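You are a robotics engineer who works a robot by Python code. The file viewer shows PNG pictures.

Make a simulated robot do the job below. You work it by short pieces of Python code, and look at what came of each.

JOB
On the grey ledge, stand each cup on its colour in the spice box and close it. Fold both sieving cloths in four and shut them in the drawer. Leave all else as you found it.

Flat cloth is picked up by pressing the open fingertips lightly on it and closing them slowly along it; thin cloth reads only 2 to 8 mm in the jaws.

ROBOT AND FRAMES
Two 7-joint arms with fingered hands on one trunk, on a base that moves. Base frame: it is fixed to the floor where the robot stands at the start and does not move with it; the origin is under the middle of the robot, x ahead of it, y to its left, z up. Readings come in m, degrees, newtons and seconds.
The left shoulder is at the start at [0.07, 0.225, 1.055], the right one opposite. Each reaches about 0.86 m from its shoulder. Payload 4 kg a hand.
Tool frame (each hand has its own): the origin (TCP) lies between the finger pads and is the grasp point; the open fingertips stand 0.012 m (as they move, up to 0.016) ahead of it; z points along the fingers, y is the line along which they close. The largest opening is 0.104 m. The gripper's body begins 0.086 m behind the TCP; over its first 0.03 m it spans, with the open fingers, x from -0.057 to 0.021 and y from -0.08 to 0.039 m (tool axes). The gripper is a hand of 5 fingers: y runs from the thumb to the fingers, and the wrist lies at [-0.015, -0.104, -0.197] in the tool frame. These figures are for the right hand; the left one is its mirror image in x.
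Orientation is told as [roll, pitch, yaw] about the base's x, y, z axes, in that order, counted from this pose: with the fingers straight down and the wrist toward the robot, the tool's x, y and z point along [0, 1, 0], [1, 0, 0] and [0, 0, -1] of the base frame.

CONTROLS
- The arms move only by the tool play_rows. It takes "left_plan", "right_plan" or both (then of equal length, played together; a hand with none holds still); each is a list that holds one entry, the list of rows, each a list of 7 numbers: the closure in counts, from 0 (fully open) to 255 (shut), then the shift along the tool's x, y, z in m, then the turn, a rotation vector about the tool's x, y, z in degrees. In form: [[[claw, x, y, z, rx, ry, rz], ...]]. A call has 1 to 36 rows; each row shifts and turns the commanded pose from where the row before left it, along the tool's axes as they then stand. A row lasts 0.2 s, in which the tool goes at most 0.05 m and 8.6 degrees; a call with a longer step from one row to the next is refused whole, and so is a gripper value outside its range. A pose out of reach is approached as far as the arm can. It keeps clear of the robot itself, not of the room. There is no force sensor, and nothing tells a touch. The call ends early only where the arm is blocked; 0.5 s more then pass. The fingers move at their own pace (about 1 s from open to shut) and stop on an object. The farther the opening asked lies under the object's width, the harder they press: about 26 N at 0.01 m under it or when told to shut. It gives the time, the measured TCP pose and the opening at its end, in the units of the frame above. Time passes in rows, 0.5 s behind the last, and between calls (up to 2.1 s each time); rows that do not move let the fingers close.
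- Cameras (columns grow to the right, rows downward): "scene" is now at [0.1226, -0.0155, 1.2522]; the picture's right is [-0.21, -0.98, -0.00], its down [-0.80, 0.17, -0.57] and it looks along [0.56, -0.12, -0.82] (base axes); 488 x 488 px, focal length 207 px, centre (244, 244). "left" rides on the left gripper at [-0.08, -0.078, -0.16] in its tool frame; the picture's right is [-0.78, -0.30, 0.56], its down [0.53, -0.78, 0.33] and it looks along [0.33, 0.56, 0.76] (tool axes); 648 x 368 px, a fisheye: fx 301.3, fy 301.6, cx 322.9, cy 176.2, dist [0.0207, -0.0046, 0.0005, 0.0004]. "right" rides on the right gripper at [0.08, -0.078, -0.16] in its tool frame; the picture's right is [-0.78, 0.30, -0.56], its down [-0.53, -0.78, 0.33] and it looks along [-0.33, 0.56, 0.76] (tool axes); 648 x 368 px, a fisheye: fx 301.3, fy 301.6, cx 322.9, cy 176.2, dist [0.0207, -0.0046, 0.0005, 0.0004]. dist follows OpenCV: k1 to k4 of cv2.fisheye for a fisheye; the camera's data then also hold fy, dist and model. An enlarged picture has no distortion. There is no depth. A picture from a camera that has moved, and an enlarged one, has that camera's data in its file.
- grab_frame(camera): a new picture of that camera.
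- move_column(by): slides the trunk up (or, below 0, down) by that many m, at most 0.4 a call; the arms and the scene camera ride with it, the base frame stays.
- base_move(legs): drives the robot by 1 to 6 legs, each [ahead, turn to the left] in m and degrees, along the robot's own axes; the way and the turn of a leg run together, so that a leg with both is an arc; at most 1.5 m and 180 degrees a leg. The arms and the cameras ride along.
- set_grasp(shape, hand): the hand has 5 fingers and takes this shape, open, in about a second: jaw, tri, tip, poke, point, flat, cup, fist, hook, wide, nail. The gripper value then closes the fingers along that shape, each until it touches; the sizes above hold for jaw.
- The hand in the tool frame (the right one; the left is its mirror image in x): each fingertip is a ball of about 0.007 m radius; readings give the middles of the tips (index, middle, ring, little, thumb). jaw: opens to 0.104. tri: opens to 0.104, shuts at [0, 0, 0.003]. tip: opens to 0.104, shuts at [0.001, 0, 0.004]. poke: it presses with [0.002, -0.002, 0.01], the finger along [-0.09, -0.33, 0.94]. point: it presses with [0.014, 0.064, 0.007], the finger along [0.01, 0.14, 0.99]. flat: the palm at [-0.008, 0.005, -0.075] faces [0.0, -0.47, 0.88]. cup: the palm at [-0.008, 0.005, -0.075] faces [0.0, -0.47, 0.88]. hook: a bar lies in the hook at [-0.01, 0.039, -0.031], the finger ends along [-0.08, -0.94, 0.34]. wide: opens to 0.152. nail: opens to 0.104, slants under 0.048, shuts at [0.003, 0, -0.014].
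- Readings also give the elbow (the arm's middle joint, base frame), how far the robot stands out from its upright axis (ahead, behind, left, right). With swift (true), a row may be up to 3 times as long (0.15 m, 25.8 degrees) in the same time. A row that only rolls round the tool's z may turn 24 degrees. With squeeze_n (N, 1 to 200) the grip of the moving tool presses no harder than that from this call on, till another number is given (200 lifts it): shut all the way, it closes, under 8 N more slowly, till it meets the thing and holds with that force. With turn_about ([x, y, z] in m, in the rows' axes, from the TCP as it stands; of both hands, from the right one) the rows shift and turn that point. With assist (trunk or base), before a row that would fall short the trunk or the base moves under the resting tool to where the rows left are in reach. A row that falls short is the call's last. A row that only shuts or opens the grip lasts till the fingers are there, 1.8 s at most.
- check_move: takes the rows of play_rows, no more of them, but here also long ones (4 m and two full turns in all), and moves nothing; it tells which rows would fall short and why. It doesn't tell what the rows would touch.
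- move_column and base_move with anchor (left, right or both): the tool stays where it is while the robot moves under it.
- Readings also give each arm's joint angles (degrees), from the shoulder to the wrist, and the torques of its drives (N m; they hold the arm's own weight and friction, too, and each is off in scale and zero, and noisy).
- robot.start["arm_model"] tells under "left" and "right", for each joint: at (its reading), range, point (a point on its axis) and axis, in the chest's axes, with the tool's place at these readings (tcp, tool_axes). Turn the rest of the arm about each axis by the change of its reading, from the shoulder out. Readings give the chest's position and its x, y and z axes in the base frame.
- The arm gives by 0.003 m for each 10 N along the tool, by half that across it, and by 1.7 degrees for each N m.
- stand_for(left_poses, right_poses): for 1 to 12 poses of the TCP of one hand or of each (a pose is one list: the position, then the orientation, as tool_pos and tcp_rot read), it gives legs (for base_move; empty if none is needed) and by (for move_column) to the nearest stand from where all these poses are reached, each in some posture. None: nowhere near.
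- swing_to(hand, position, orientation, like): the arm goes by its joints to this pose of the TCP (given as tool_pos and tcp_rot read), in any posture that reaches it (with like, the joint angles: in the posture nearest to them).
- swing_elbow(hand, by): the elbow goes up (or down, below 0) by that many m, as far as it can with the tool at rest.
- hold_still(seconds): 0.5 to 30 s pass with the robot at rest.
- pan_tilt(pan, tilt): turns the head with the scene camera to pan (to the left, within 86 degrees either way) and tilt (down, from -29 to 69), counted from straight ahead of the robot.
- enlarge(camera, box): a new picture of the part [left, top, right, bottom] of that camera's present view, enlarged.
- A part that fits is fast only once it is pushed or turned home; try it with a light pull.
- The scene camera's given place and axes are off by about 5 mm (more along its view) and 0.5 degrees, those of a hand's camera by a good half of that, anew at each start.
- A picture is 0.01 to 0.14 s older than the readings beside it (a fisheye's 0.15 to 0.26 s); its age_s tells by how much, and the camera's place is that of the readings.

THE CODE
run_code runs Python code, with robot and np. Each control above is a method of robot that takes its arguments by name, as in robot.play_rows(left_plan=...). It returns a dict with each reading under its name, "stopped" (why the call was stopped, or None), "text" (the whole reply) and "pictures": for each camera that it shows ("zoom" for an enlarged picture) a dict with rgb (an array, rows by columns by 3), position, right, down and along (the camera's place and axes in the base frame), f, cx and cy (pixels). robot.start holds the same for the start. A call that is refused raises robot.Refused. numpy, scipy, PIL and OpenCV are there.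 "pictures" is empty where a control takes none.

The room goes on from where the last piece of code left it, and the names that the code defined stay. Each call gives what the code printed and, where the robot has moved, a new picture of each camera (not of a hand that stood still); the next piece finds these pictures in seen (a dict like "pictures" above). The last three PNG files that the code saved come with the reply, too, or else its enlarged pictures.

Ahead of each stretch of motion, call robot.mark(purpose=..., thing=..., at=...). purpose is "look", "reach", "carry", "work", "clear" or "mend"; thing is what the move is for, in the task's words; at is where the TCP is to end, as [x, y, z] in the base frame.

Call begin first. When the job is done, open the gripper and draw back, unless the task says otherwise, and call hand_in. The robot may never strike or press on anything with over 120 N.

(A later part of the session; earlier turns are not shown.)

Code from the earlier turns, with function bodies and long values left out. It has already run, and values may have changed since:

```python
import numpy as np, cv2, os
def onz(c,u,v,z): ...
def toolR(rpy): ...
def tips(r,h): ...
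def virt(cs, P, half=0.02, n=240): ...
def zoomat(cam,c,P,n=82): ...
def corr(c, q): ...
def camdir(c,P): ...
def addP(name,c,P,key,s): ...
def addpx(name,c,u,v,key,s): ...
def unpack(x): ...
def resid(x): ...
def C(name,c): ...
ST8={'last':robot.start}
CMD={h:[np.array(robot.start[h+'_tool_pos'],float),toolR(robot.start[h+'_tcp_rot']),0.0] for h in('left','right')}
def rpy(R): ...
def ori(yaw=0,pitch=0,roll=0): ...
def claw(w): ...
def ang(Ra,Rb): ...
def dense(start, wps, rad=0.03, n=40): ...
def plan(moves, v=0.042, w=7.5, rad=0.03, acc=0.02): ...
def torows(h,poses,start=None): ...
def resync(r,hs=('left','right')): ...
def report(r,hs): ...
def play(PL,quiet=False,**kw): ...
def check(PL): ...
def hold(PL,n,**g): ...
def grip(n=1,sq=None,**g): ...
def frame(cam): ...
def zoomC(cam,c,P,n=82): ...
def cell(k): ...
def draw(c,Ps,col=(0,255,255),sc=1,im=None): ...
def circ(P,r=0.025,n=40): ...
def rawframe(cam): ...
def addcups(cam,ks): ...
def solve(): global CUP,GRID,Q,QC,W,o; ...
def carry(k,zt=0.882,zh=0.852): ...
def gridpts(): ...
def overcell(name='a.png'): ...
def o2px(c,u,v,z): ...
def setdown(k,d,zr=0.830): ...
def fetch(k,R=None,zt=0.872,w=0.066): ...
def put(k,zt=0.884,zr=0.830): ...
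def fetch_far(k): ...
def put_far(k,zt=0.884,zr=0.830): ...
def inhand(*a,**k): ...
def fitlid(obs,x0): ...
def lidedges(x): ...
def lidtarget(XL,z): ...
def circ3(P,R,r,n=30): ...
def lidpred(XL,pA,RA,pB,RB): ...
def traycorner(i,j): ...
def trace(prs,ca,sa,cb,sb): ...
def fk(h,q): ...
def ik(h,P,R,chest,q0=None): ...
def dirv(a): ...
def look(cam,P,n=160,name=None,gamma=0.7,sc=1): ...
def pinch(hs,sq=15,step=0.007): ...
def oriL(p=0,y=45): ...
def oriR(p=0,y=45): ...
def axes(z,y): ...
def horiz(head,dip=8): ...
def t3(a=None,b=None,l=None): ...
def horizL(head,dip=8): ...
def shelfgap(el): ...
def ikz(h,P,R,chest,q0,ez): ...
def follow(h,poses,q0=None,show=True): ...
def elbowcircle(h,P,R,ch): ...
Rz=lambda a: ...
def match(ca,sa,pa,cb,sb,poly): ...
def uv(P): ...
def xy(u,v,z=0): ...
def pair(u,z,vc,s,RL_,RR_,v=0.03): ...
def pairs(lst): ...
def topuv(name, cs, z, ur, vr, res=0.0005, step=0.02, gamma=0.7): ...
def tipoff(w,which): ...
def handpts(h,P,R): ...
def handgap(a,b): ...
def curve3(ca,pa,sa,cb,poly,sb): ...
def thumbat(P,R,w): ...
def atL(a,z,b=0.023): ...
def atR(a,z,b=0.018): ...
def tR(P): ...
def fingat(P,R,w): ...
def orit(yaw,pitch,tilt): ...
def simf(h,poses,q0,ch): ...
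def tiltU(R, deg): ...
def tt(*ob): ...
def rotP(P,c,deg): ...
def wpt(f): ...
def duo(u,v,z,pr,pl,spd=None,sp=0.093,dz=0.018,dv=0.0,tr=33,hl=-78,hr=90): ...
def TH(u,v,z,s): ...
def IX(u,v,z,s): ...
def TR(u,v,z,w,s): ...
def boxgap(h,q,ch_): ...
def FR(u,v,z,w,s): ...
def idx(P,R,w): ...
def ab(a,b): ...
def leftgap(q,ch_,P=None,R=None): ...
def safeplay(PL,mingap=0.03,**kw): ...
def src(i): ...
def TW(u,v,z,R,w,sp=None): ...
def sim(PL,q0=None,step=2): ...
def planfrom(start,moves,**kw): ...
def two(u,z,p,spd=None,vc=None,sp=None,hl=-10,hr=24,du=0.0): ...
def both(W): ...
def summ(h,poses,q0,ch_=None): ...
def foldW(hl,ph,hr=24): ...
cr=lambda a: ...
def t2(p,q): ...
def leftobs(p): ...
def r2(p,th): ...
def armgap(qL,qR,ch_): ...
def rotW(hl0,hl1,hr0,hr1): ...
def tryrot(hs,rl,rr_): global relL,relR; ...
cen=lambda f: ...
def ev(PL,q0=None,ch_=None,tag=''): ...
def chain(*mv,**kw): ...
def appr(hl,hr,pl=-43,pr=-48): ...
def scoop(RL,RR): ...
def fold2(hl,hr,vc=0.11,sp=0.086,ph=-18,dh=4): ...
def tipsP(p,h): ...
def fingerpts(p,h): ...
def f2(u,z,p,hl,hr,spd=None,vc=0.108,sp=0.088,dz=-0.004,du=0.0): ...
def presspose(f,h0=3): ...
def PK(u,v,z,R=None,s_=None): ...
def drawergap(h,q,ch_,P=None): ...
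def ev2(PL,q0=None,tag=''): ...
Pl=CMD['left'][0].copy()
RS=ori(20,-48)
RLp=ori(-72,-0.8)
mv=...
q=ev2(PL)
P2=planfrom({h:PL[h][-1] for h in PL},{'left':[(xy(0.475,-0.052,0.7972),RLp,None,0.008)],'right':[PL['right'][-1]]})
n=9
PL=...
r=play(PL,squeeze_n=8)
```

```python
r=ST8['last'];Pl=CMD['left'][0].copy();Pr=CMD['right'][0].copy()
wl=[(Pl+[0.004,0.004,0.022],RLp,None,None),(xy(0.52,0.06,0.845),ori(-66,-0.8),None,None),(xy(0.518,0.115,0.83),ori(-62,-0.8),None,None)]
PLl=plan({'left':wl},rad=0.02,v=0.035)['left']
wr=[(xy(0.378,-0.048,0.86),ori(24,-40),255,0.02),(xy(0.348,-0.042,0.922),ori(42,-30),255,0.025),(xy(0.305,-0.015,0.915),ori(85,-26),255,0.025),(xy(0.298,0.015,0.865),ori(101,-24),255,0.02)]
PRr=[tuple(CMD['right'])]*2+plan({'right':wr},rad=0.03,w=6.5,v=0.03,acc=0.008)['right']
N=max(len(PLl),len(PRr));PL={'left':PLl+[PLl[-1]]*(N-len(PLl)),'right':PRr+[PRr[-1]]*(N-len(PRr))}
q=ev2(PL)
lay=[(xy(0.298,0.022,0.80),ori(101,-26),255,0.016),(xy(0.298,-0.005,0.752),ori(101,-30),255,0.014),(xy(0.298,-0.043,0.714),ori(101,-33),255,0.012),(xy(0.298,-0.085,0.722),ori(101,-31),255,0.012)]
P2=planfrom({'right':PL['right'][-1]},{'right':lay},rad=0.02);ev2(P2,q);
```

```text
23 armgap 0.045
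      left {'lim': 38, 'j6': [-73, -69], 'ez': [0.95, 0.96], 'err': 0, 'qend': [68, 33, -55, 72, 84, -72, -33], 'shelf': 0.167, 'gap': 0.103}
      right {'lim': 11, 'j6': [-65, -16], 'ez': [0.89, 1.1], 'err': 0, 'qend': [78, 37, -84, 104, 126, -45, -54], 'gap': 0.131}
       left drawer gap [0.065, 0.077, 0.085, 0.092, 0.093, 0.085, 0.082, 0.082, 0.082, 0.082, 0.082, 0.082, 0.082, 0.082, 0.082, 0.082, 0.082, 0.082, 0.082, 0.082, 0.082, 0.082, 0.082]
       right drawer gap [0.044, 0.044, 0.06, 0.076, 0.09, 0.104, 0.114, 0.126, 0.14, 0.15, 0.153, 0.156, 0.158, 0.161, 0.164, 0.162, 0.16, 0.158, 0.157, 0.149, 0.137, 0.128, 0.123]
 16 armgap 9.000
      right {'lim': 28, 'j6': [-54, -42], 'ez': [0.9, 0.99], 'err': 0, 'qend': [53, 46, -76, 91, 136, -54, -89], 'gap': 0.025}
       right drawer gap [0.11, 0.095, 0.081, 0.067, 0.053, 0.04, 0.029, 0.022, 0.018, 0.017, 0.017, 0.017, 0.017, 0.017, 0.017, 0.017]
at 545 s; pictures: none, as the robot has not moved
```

```python
robot.mark(purpose='carry',thing='beige sieving cloth',at=list(map(float,xy(0.298,-0.043,0.714))))
r=safeplay(PL)
for h in ('left','right'): print(h,r[h+'_joint angles'],r[h+'_elbow'],r[h+'_fingertips'])
za=look('scene',xy(0.30,0.02,0.80),130,'za.png',0.7,2)
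zl=look('left',xy(0.30,0.02,0.80),300,'zl.png',0.7,1.3)
zb=look('right',xy(0.30,0.03,0.80),330,'zb.png',0.6,1.3)
```

```text
left arm gap to counter things 0.104
right arm gap to box/ledge 0.131
elbow gap predicted 0.167, worst posture 0.091, end elbow [0.2  0.39 0.96] [ 68.  33. -55.  72.  84. -72. -33.]
  left pos [0.5093 0.1535 0.8289] rot [0.1, -0.9, -62.1] err mm [ 0.8  1.8 -1.1] w 0.0304 t 550.6
  right pos [0.2954 0.0361 0.8647] rot [0.1, -23.9, 100.9] err mm [-0.8 -0.2 -0.3] w 0.0 t 550.6
  left elbow [0.2, 0.389, 0.956] gap 0.167
left [68.0, 32.5, -54.8, 71.4, 84.6, -72.1, -33.1] [0.2, 0.389, 0.956] [[-0.0089, 0.0221, 0.0036], [0.0091, 0.0225, 0.0035], [0.0244, -0.0066, -0.0553], [0.0358, -0.0076, -0.0624], [0.0006, -0.0234, 0.0027]]
right [81.6, 37.7, -88.1, 104.2, 129.2, -42.7, -55.9] [0.202, -0.41, 1.013] [[0.0104, 0.0037, 0.0039], [-0.0066, 0.0046, 0.0052], [-0.0259, -0.0045, -0.0655], [-0.0368, -0.0042, -0.0703], [0.001, -0.0118, 0.0042]]
at 551 s; pictures: scene, right, left, za.png, zl.png, zb.png
```

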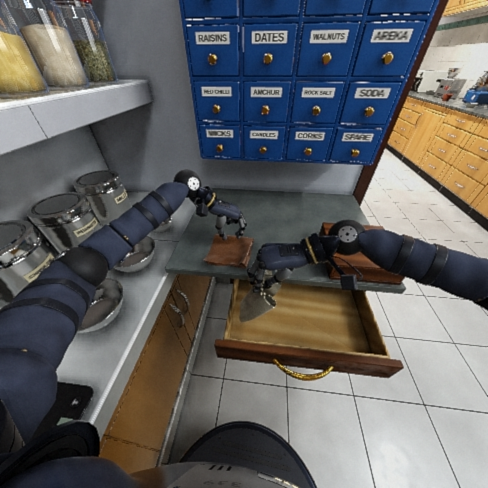

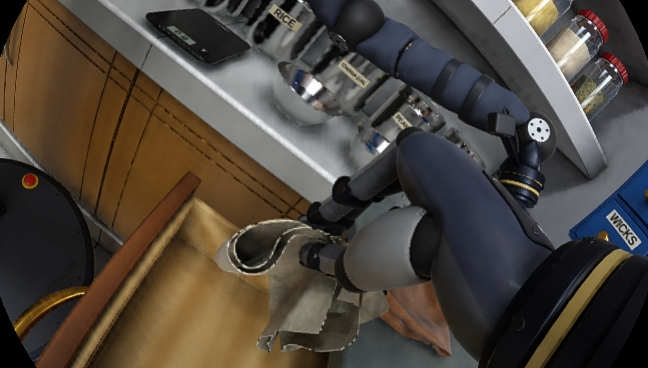

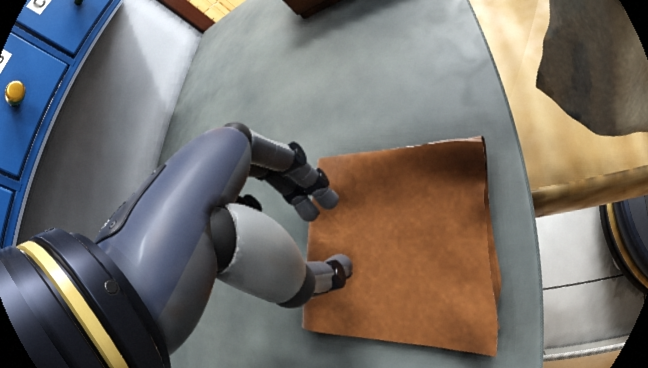

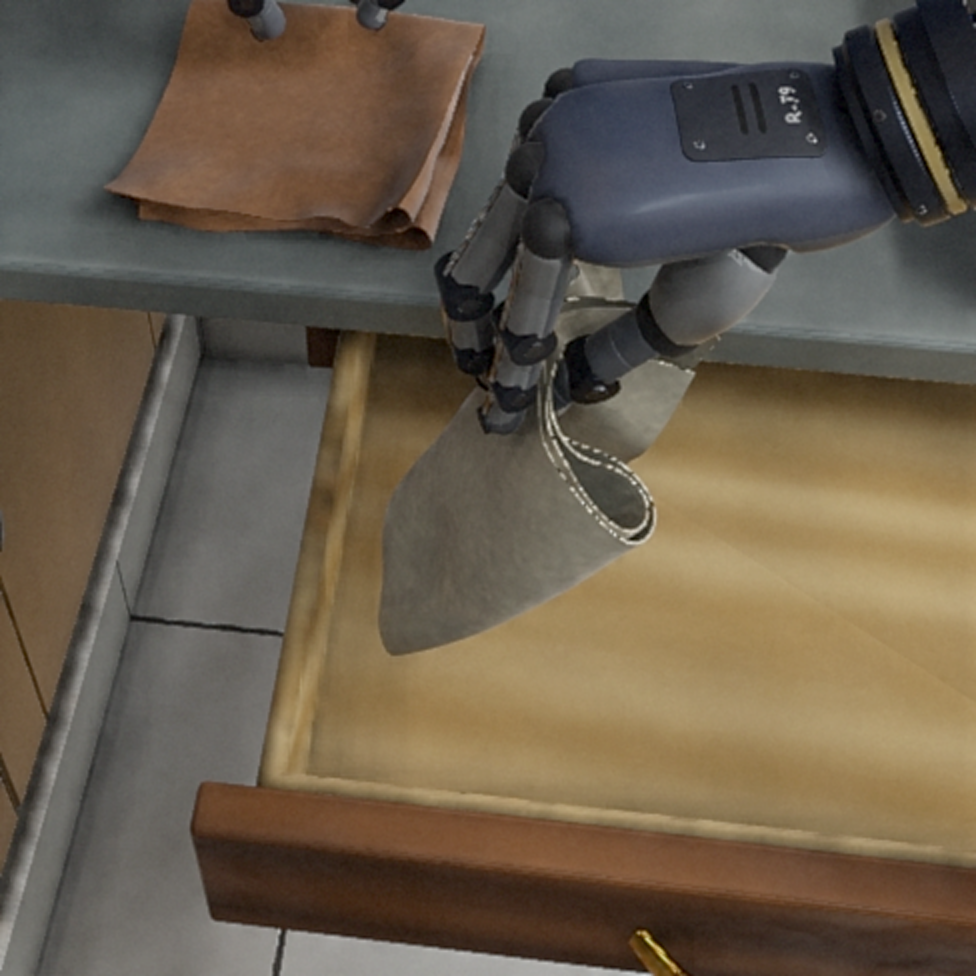

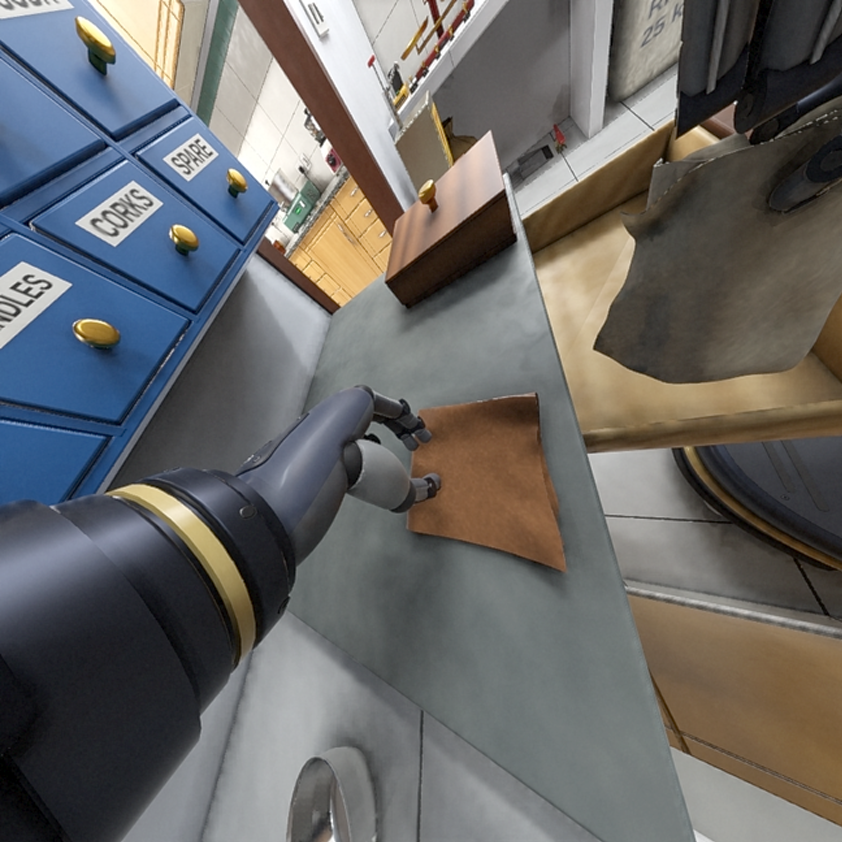

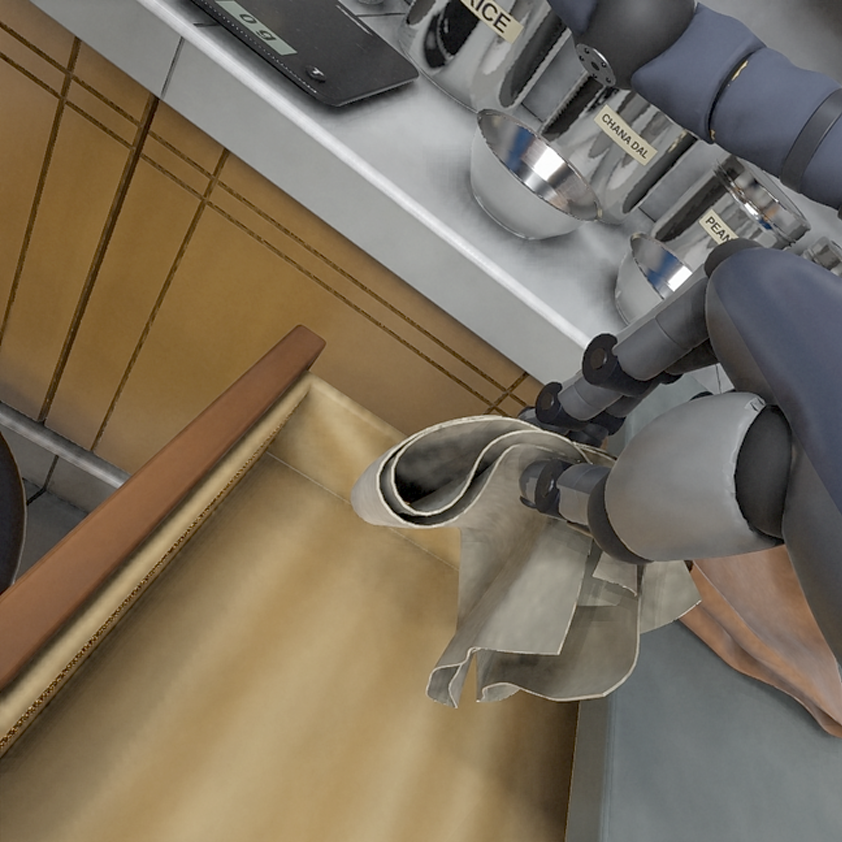

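```python
print('B');tt((za,(393,655),2),(zl,(815,345),1.3));tt((za,(393,655),2),(zb,(353,495),1.3))
print('A');tt((za,(648,541),2),(zb,(410,527),1.3))
print('c2');tt((za,(695,373),2),(zb,(559,655),1.3))
print('C');tt((zl,(594,348),1.3),(zb,(478,700),1.3))
print('bottom edge');curve3(za,[(381,600),(386,520),(400,485)],2,zl,[(815,345),(795,368),(740,378),(680,383),(640,372),(594,348)],1.3)
print('top corners');tt((zl,(622,212),1.3),(zb,(700,602),1.3))
zs=look('right',np.array([-0.03,0.36,0.745]),70,'zb.png',0.7,1)
```

```text
B
[0.2568 0.0483] 0.7575 [0.0013, 0.0013]
[0.2627 0.0498] 0.7418 [0.0016, 0.0016]
A
[ 0.262  -0.0292] 0.8444 [0.0042, 0.0042]
c2
[ 0.3134 -0.0444] 0.8571 [0.0, 0.0]
C
[ 0.3545 -0.007 ] 0.7447 [0.0026, 0.0026]
bottom edge
(381, 600) [0.2681 0.055 ] 0.7725 0.0
(386, 520) [0.3084 0.0586] 0.7583 0.0
(400, 485) [0.3224 0.0551] 0.7606 0.0
top corners
[ 0.3532 -0.0127] 0.8703 [0.001, 0.001]
at 551 s; pictures: zb.png
```

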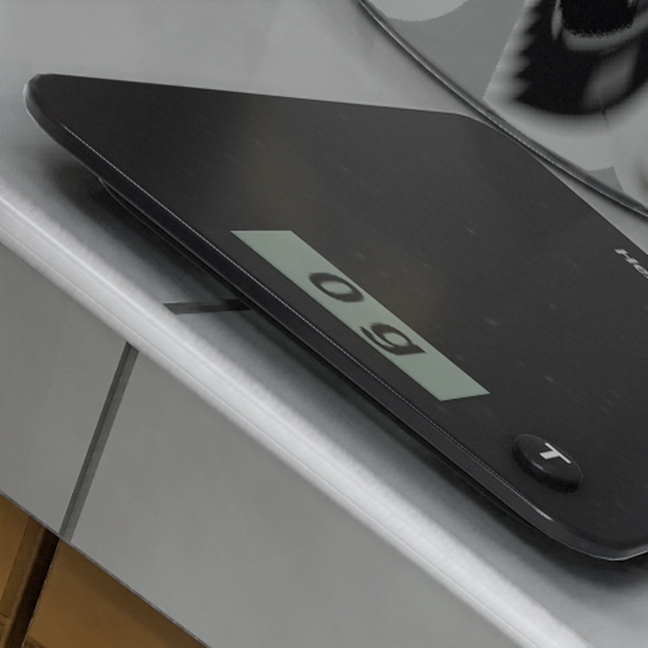

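```python
lay=[(xy(0.310,0.028,0.815),ori(100,-26),255,0.016),(xy(0.311,0.02,0.792),ori(100,-28),255,0.01),(xy(0.310,-0.018,0.756),ori(100,-32),255,0.01)]
PL=plan({'right':lay},rad=0.015);ev2(PL)
r=safeplay(PL)
print(r['right_joint angles'],r['right_elbow'])
za=look('scene',xy(0.31,0.01,0.72),100,'za.png',0.7,2)
zb=look('right',xy(0.31,0.0,0.72),300,'zb.png',0.6,1.4)
zl=look('left',xy(0.31,0.01,0.72),200,'zl.png',0.6,1.2)
```

```text
12 armgap 9.000
      right {'lim': 28, 'j6': [-46, -40], 'ez': [0.92, 1.0], 'err': 0, 'qend': [61, 39, -81, 93, 136, -46, -82], 'gap': 0.019}
       right drawer gap [0.11, 0.096, 0.082, 0.07, 0.059, 0.049, 0.039, 0.031, 0.024, 0.019, 0.015, 0.012]
right arm gap to box/ledge 0.019
  right pos [0.3102 0.0037 0.756 ] rot [-0.2, -31.8, 100.0] err mm [-0.3 -0.5  0. ] w 0.0 t 553.7
[60.8, 39.9, -81.8, 93.8, 136.2, -45.4, -81.9] [0.165, -0.421, 0.926]
at 554 s; pictures: scene, right, za.png, zb.png, zl.png
```

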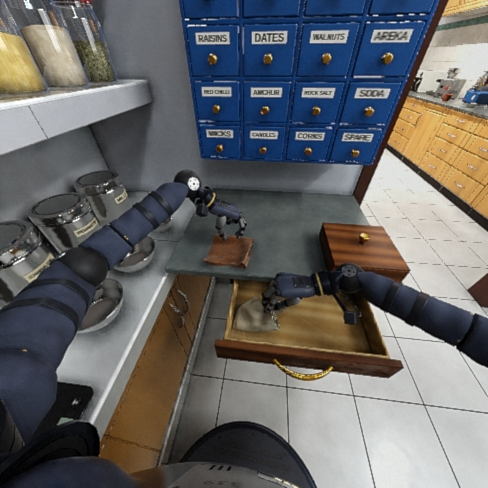

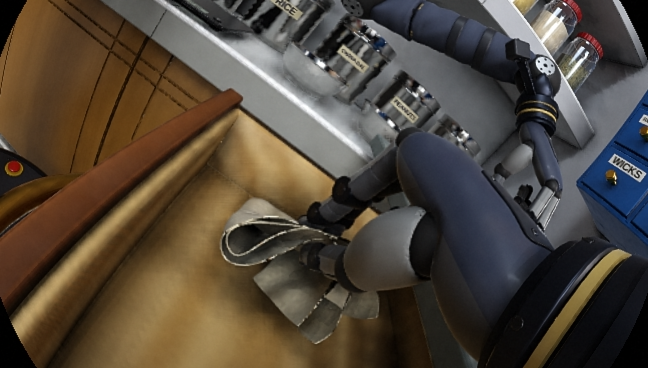

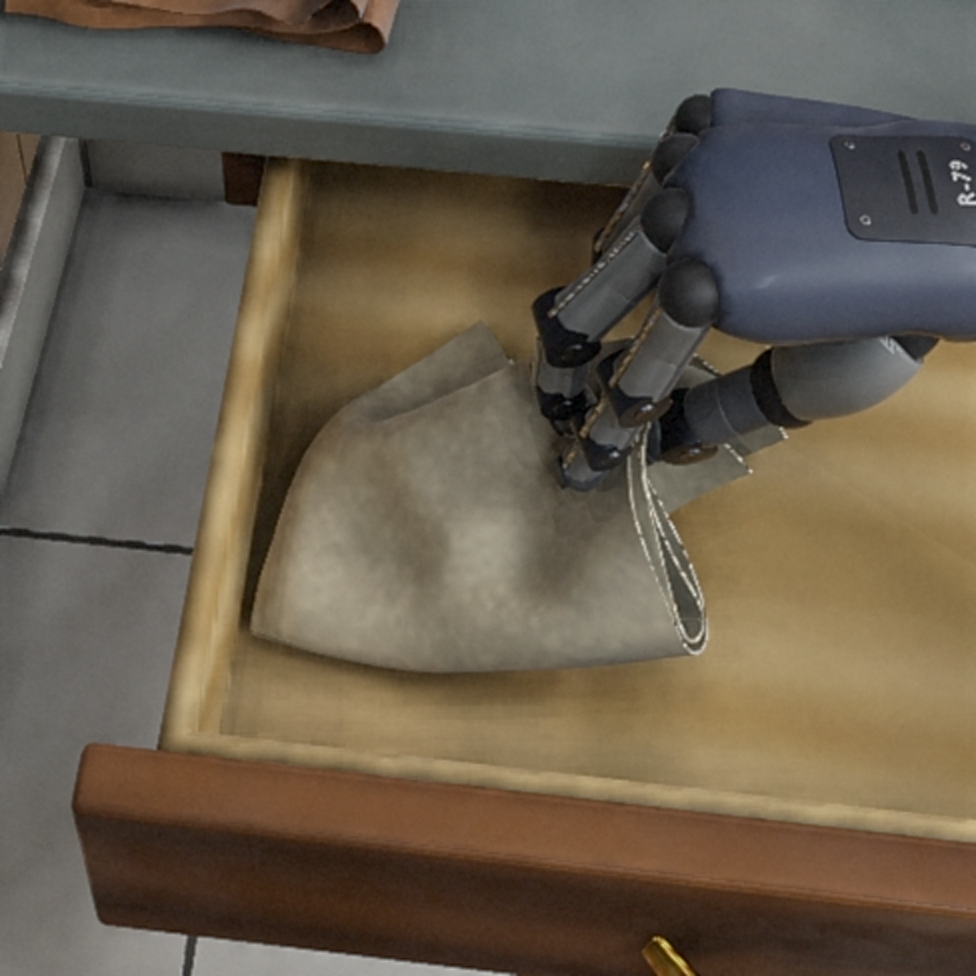

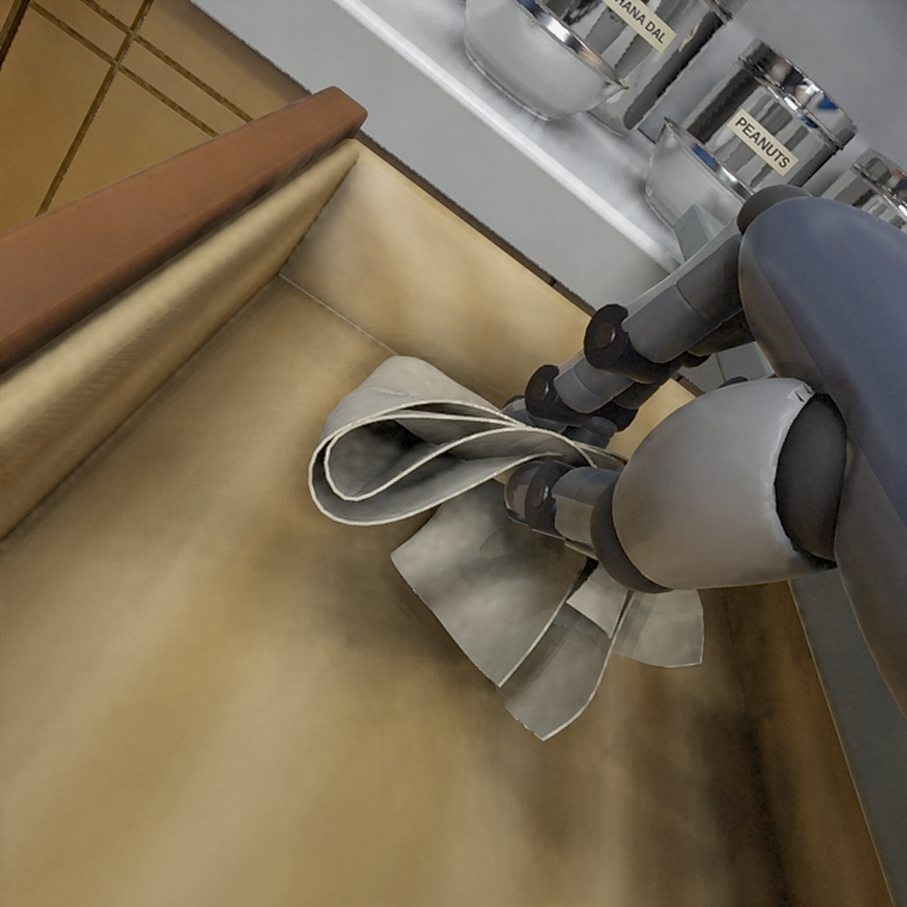

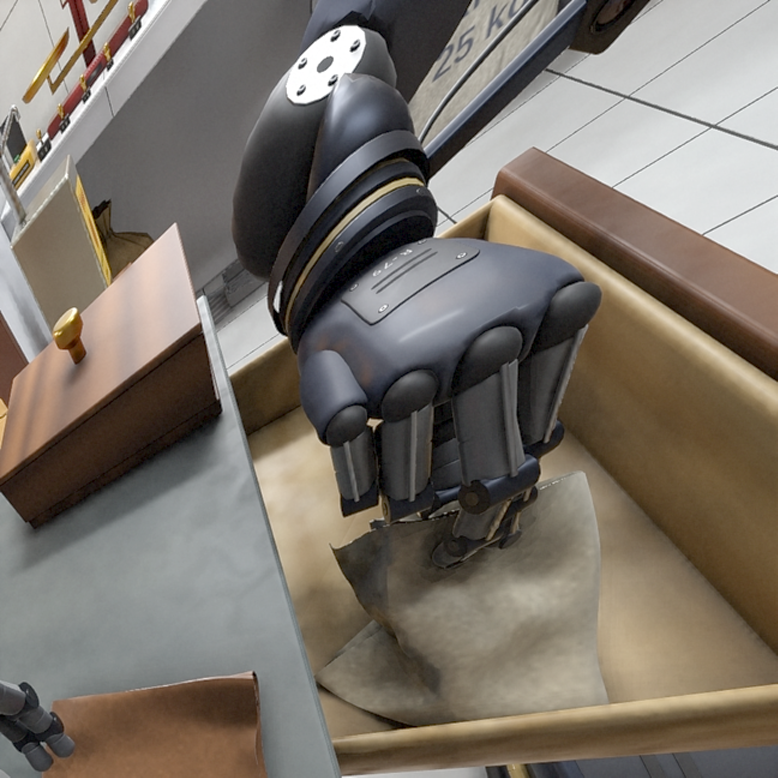

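```python
print('c2');tt((za,(752,471),2),(zb,(498,686),1.4))
print('c3');tt((za,(787,436),2),(zb,(543,740),1.4))
print('top corner');tt((zl,(332,547),1.2),(zb,(702,662),1.4))
print('A');tt((za,(700,652),2),(zb,(335,520),1.4))
print('B');tt((za,(252,632),2),(zb,(397,356),1.4))
print('C');tt((za,(481,322),2),(zl,(316,680),1.2))
print('kink');tt((za,(512,365),2),(zl,(375,620),1.2))
for z_ in (0.685,0.695,0.705,0.72): print(z_,np.round(uv(onz(zb,391/1.4,553/1.4,z_)),4),np.round(uv(onz(zb,440/1.4,505/1.4,z_)),4))
print('back wall',np.round(uv(onz(zb,745/1.4,720/1.4,0.683)),4))
z2=look('right',xy(0.335,-0.02,0.72),130,'zb.png',0.5,1.5)
z3=look('left',xy(0.35,0.0,0.72),90,'zl.png',0.5,1.3)
```

```text
c2
[ 0.3189 -0.0671] 0.7271 [0.0006, 0.0006]
c3
[ 0.329  -0.0771] 0.7316 [0.0006, 0.0006]
top corner
[ 0.3605 -0.0502] 0.7492 [0.0021, 0.0021]
A
[ 0.2662 -0.051 ] 0.7257 [0.003, 0.003]
B
[0.2711 0.0769] 0.691 [0.0001, 0.0001]
C
[0.3819 0.019 ] 0.6952 [0.0026, 0.0026]
kink
[0.3467 0.005 ] 0.7297 [0.0011, 0.0011]
0.685 [ 0.2988 -0.0085] [0.3102 0.0222]
0.695 [ 0.2953 -0.0184] [0.3061 0.0104]
0.705 [ 0.2918 -0.0284] [ 0.3019 -0.0014]
0.72 [ 0.2866 -0.0433] [ 0.2956 -0.0191]
back wall [0.4632 0.0141]
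at 554 s; pictures: zb.png, zl.png
```

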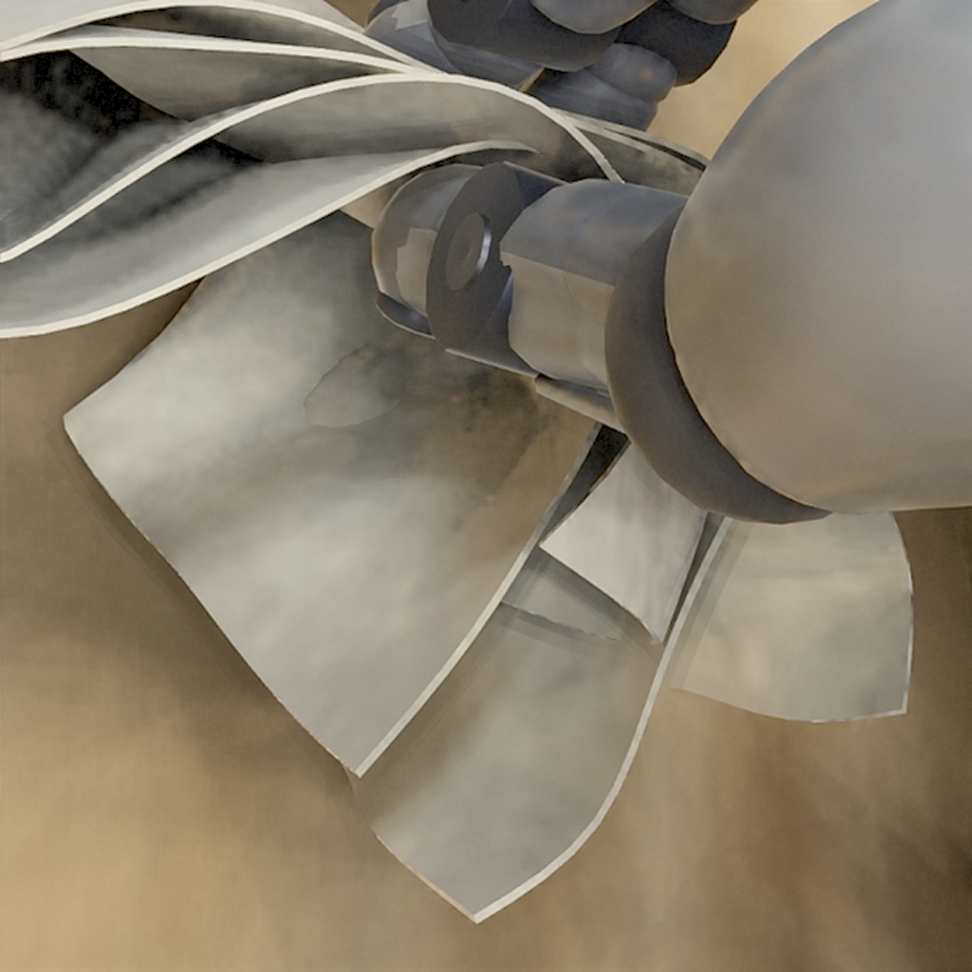

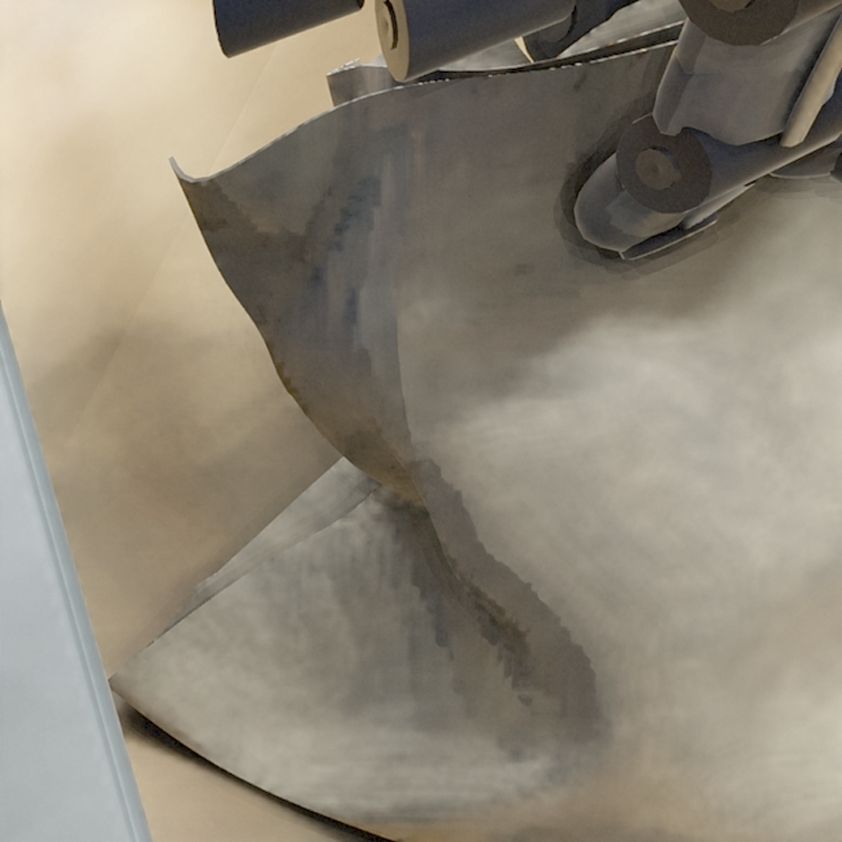

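```python
wp=[(xy(0.306,-0.012,0.80),ori(100,-26),255,0.02),(xy(0.303,-0.06,0.845),ori(100,-12),255,0.025),(xy(0.303,-0.195,0.83),ori(100,10),255,0.025)]
PL=plan({'right':wp},rad=0.03,acc=0.008);q=ev2(PL)
lay=[(xy(0.304,-0.19,0.795),ori(100,18),255,0.012),(xy(0.304,-0.15,0.755),ori(100,28),255,0.012),(xy(0.304,-0.105,0.716),ori(100,38),255,0.012),(xy(0.304,-0.07,0.725),ori(100,38),255,0.012)]
P2=planfrom({'right':PL['right'][-1]},{'right':lay},rad=0.02);ev2(P2,q);
print(robot.check_move(right_plan=[torows('right',PL['right']+P2['right'][::2])])['text'][:300])
```

```text
13 armgap 9.000
      right {'lim': 29, 'j6': [-67, -44], 'ez': [0.94, 1.07], 'err': 0, 'qend': [95, 53, -98, 107, 112, -67, -51], 'gap': 0.027}
       right drawer gap [0.02, 0.037, 0.059, 0.081, 0.095, 0.102, 0.098, 0.093, 0.084, 0.072, 0.063, 0.058, 0.056]
 17 armgap 9.000
      right {'lim': 35, 'j6': [-71, -66], 'ez': [1.05, 1.07], 'err': 0, 'qend': [91, 15, -110, 97, 88, -71, -18], 'gap': 0.12}
       right drawer gap [0.052, 0.048, 0.046, 0.046, 0.049, 0.052, 0.046, 0.04, 0.035, 0.032, 0.029, 0.028, 0.028, 0.029, 0.029, 0.029, 0.029]
every row is in reach
right fingertips at the last pose, as now bent (base frame): [[0.298, -0.05, 0.72], [0.314, -0.047, 0.719], [0.326, -0.008, 0.779], [0.337, -0.003, 0.783], [0.308, -0.06, 0.729]]
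at 554 s; pictures: scene
```

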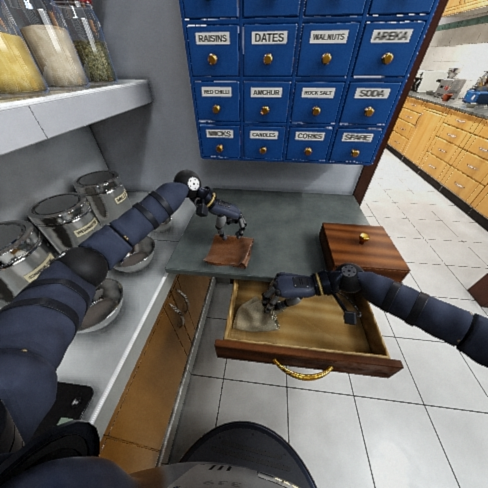

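```python
robot.mark(purpose='mend',thing='beige sieving cloth',at=list(map(float,xy(0.304,-0.105,0.716))))
r=safeplay(PL)
print(r['right_joint angles'],r['right_elbow'])
za=look('scene',xy(0.31,-0.21,0.76),110,'za.png',0.7,2)
zb=look('right',xy(0.31,-0.22,0.76),300,'zb.png',0.6,1.4)
zl=look('left',xy(0.31,-0.21,0.76),130,'zl.png',0.6,1.2)
```

```text
right arm gap to box/ledge 0.027
  right pos [ 0.3149 -0.1725  0.8304] rot [0.1, 10.1, 99.9] err mm [-1.3  0.3  0.4] w 0.0 t 556.8
[95.4, 53.1, -98.5, 107.6, 112.5, -66.9, -50.7] [0.145, -0.476, 1.069]
at 557 s; pictures: scene, right, za.png, zb.png, zl.png
```

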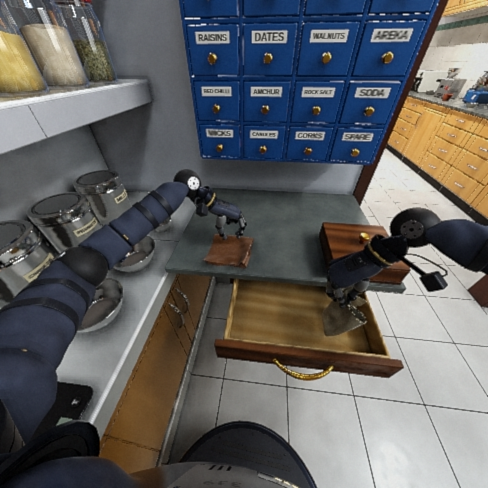

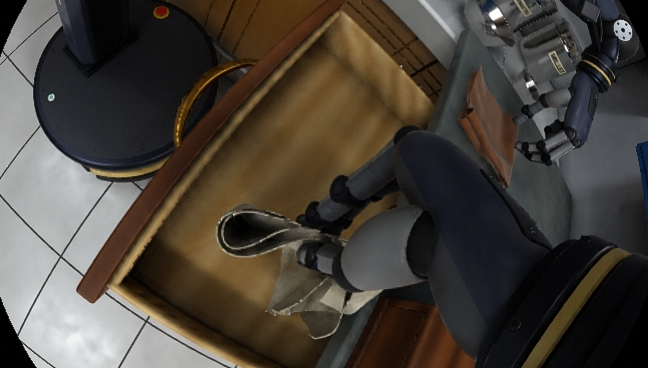

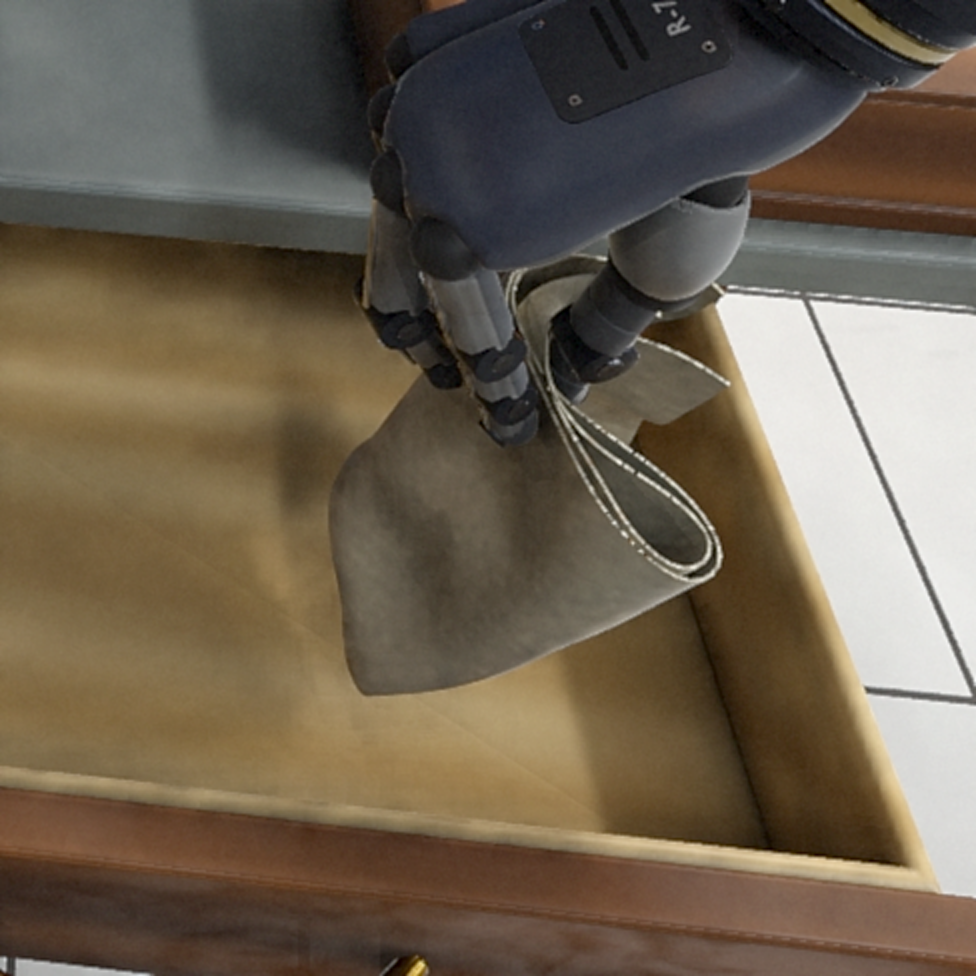

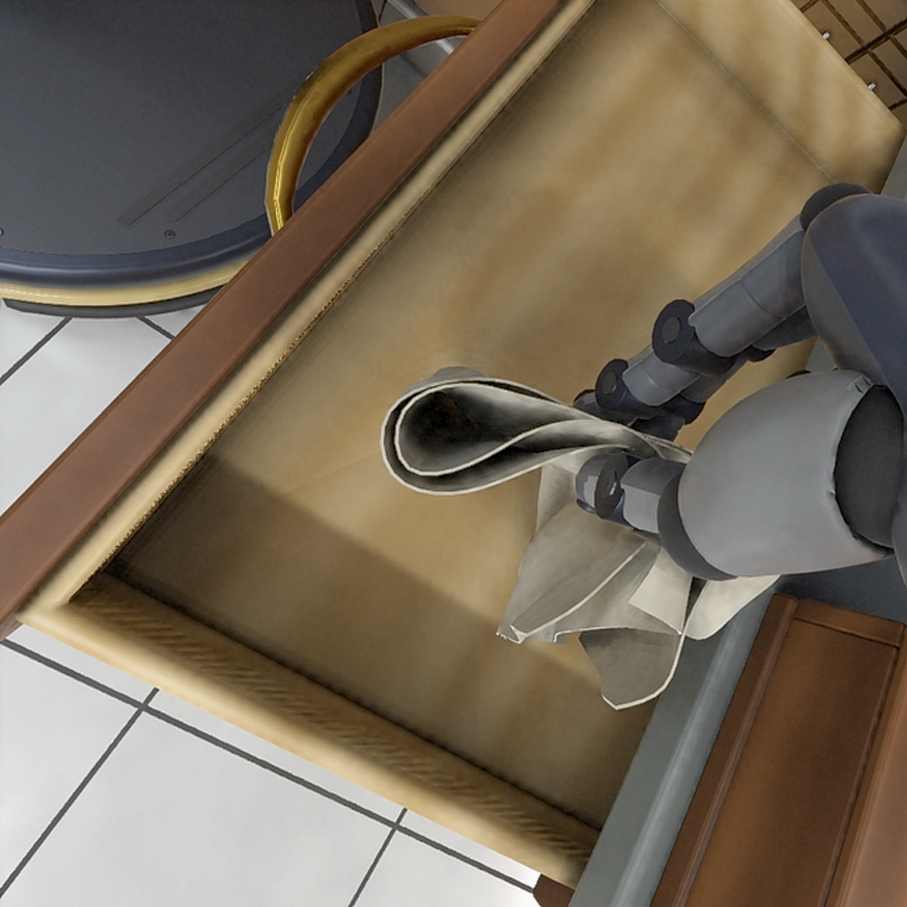

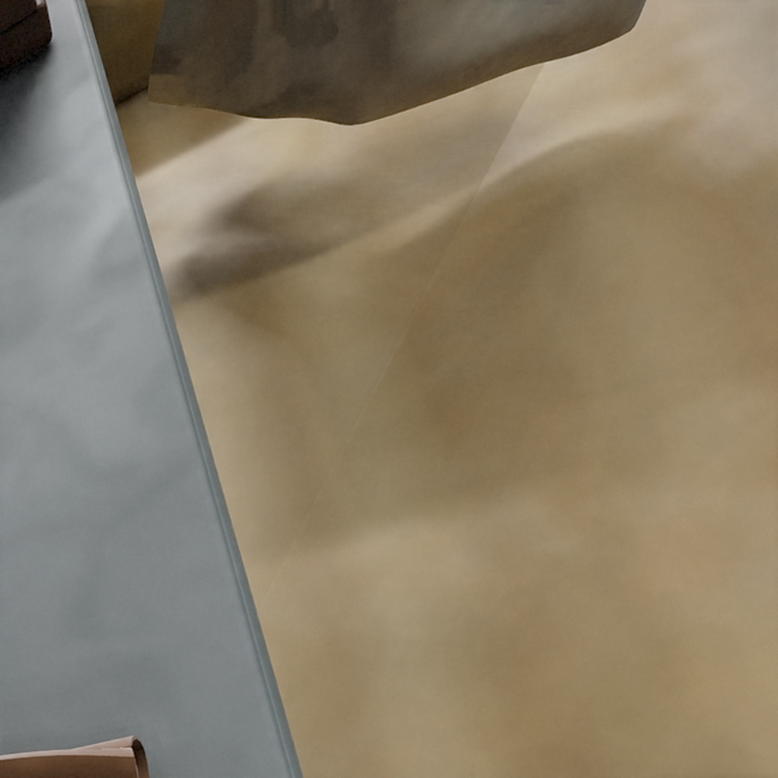

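```python
print('B');tt((za,(366,695),2),(zl,(634,30),1.2))
print('mid');curve3(za,[(340,600),(331,510),(350,455)],2,zl,[(634,30),(540,66),(440,100),(355,125),(300,119),(245,118),(148,101)],1.2)
print('C');tt((zl,(148,101),1.2),(zb,(553,642),1.4))
print('c2');tt((za,(730,383),2),(zb,(521,641),1.4))
print('c3');tt((za,(722,292),2),(zb,(617,708),1.4))
print('A');tt((za,(712,572),2),(zb,(405,480),1.4))
```

```text
B
[ 0.2659 -0.1804] 0.7084 [0.0019, 0.0019]
mid
(340, 600) [ 0.295  -0.1774] 0.7134 0.0
(331, 510) [ 0.3224 -0.1775] 0.7197 0.0
(350, 455) [ 0.3398 -0.1849] 0.7255 0.0
C
[ 0.3719 -0.2471] 0.7143 [0.0032, 0.0032]
c2
[ 0.3    -0.2503] 0.8385 [0.0015, 0.0015]
c3
[ 0.3245 -0.252 ] 0.847 [0.0008, 0.0008]
A
[ 0.2562 -0.2357] 0.8232 [0.0023, 0.0023]
at 557 s; pictures: none, as the robot has not moved
```

```python
lay=[(xy(0.304,-0.212,0.812),ori(100,18),255,0.012),(xy(0.304,-0.196,0.797),ori(100,24),255,0.01),(xy(0.304,-0.155,0.773),ori(100,30),255,0.01),(xy(0.304,-0.118,0.742),ori(100,35),255,0.01)]
PL=plan({'right':lay},rad=0.012);ev2(PL)
r=safeplay(PL)
print(r['right_joint angles'],r['right_elbow'])
za=look('scene',xy(0.31,-0.16,0.71),100,'za.png',0.7,2)
zb=look('right',xy(0.31,-0.16,0.71),300,'zb.png',0.6,1.4)
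zl=look('left',xy(0.31,-0.16,0.72),150,'zl.png',0.6,1.2)
```

```text
17 armgap 9.000
      right {'lim': 36, 'j6': [-69, -67], 'ez': [1.06, 1.08], 'err': 0, 'qend': [93, 25, -110, 103, 89, -69, -23], 'gap': 0.133}
       right drawer gap [0.053, 0.049, 0.047, 0.044, 0.043, 0.044, 0.045, 0.049, 0.054, 0.055, 0.05, 0.046, 0.042, 0.038, 0.035, 0.032, 0.03]
right arm gap to box/ledge 0.133
  right pos [ 0.311  -0.0956  0.742 ] rot [0.0, 35.3, 99.9] err mm [-0.7  0.4  0. ] w 0.0 t 561.2
[93.7, 25.0, -110.6, 102.9, 89.7, -69.2, -22.5] [0.238, -0.346, 1.066]
at 561 s; pictures: scene, right, za.png, zb.png, zl.png
```

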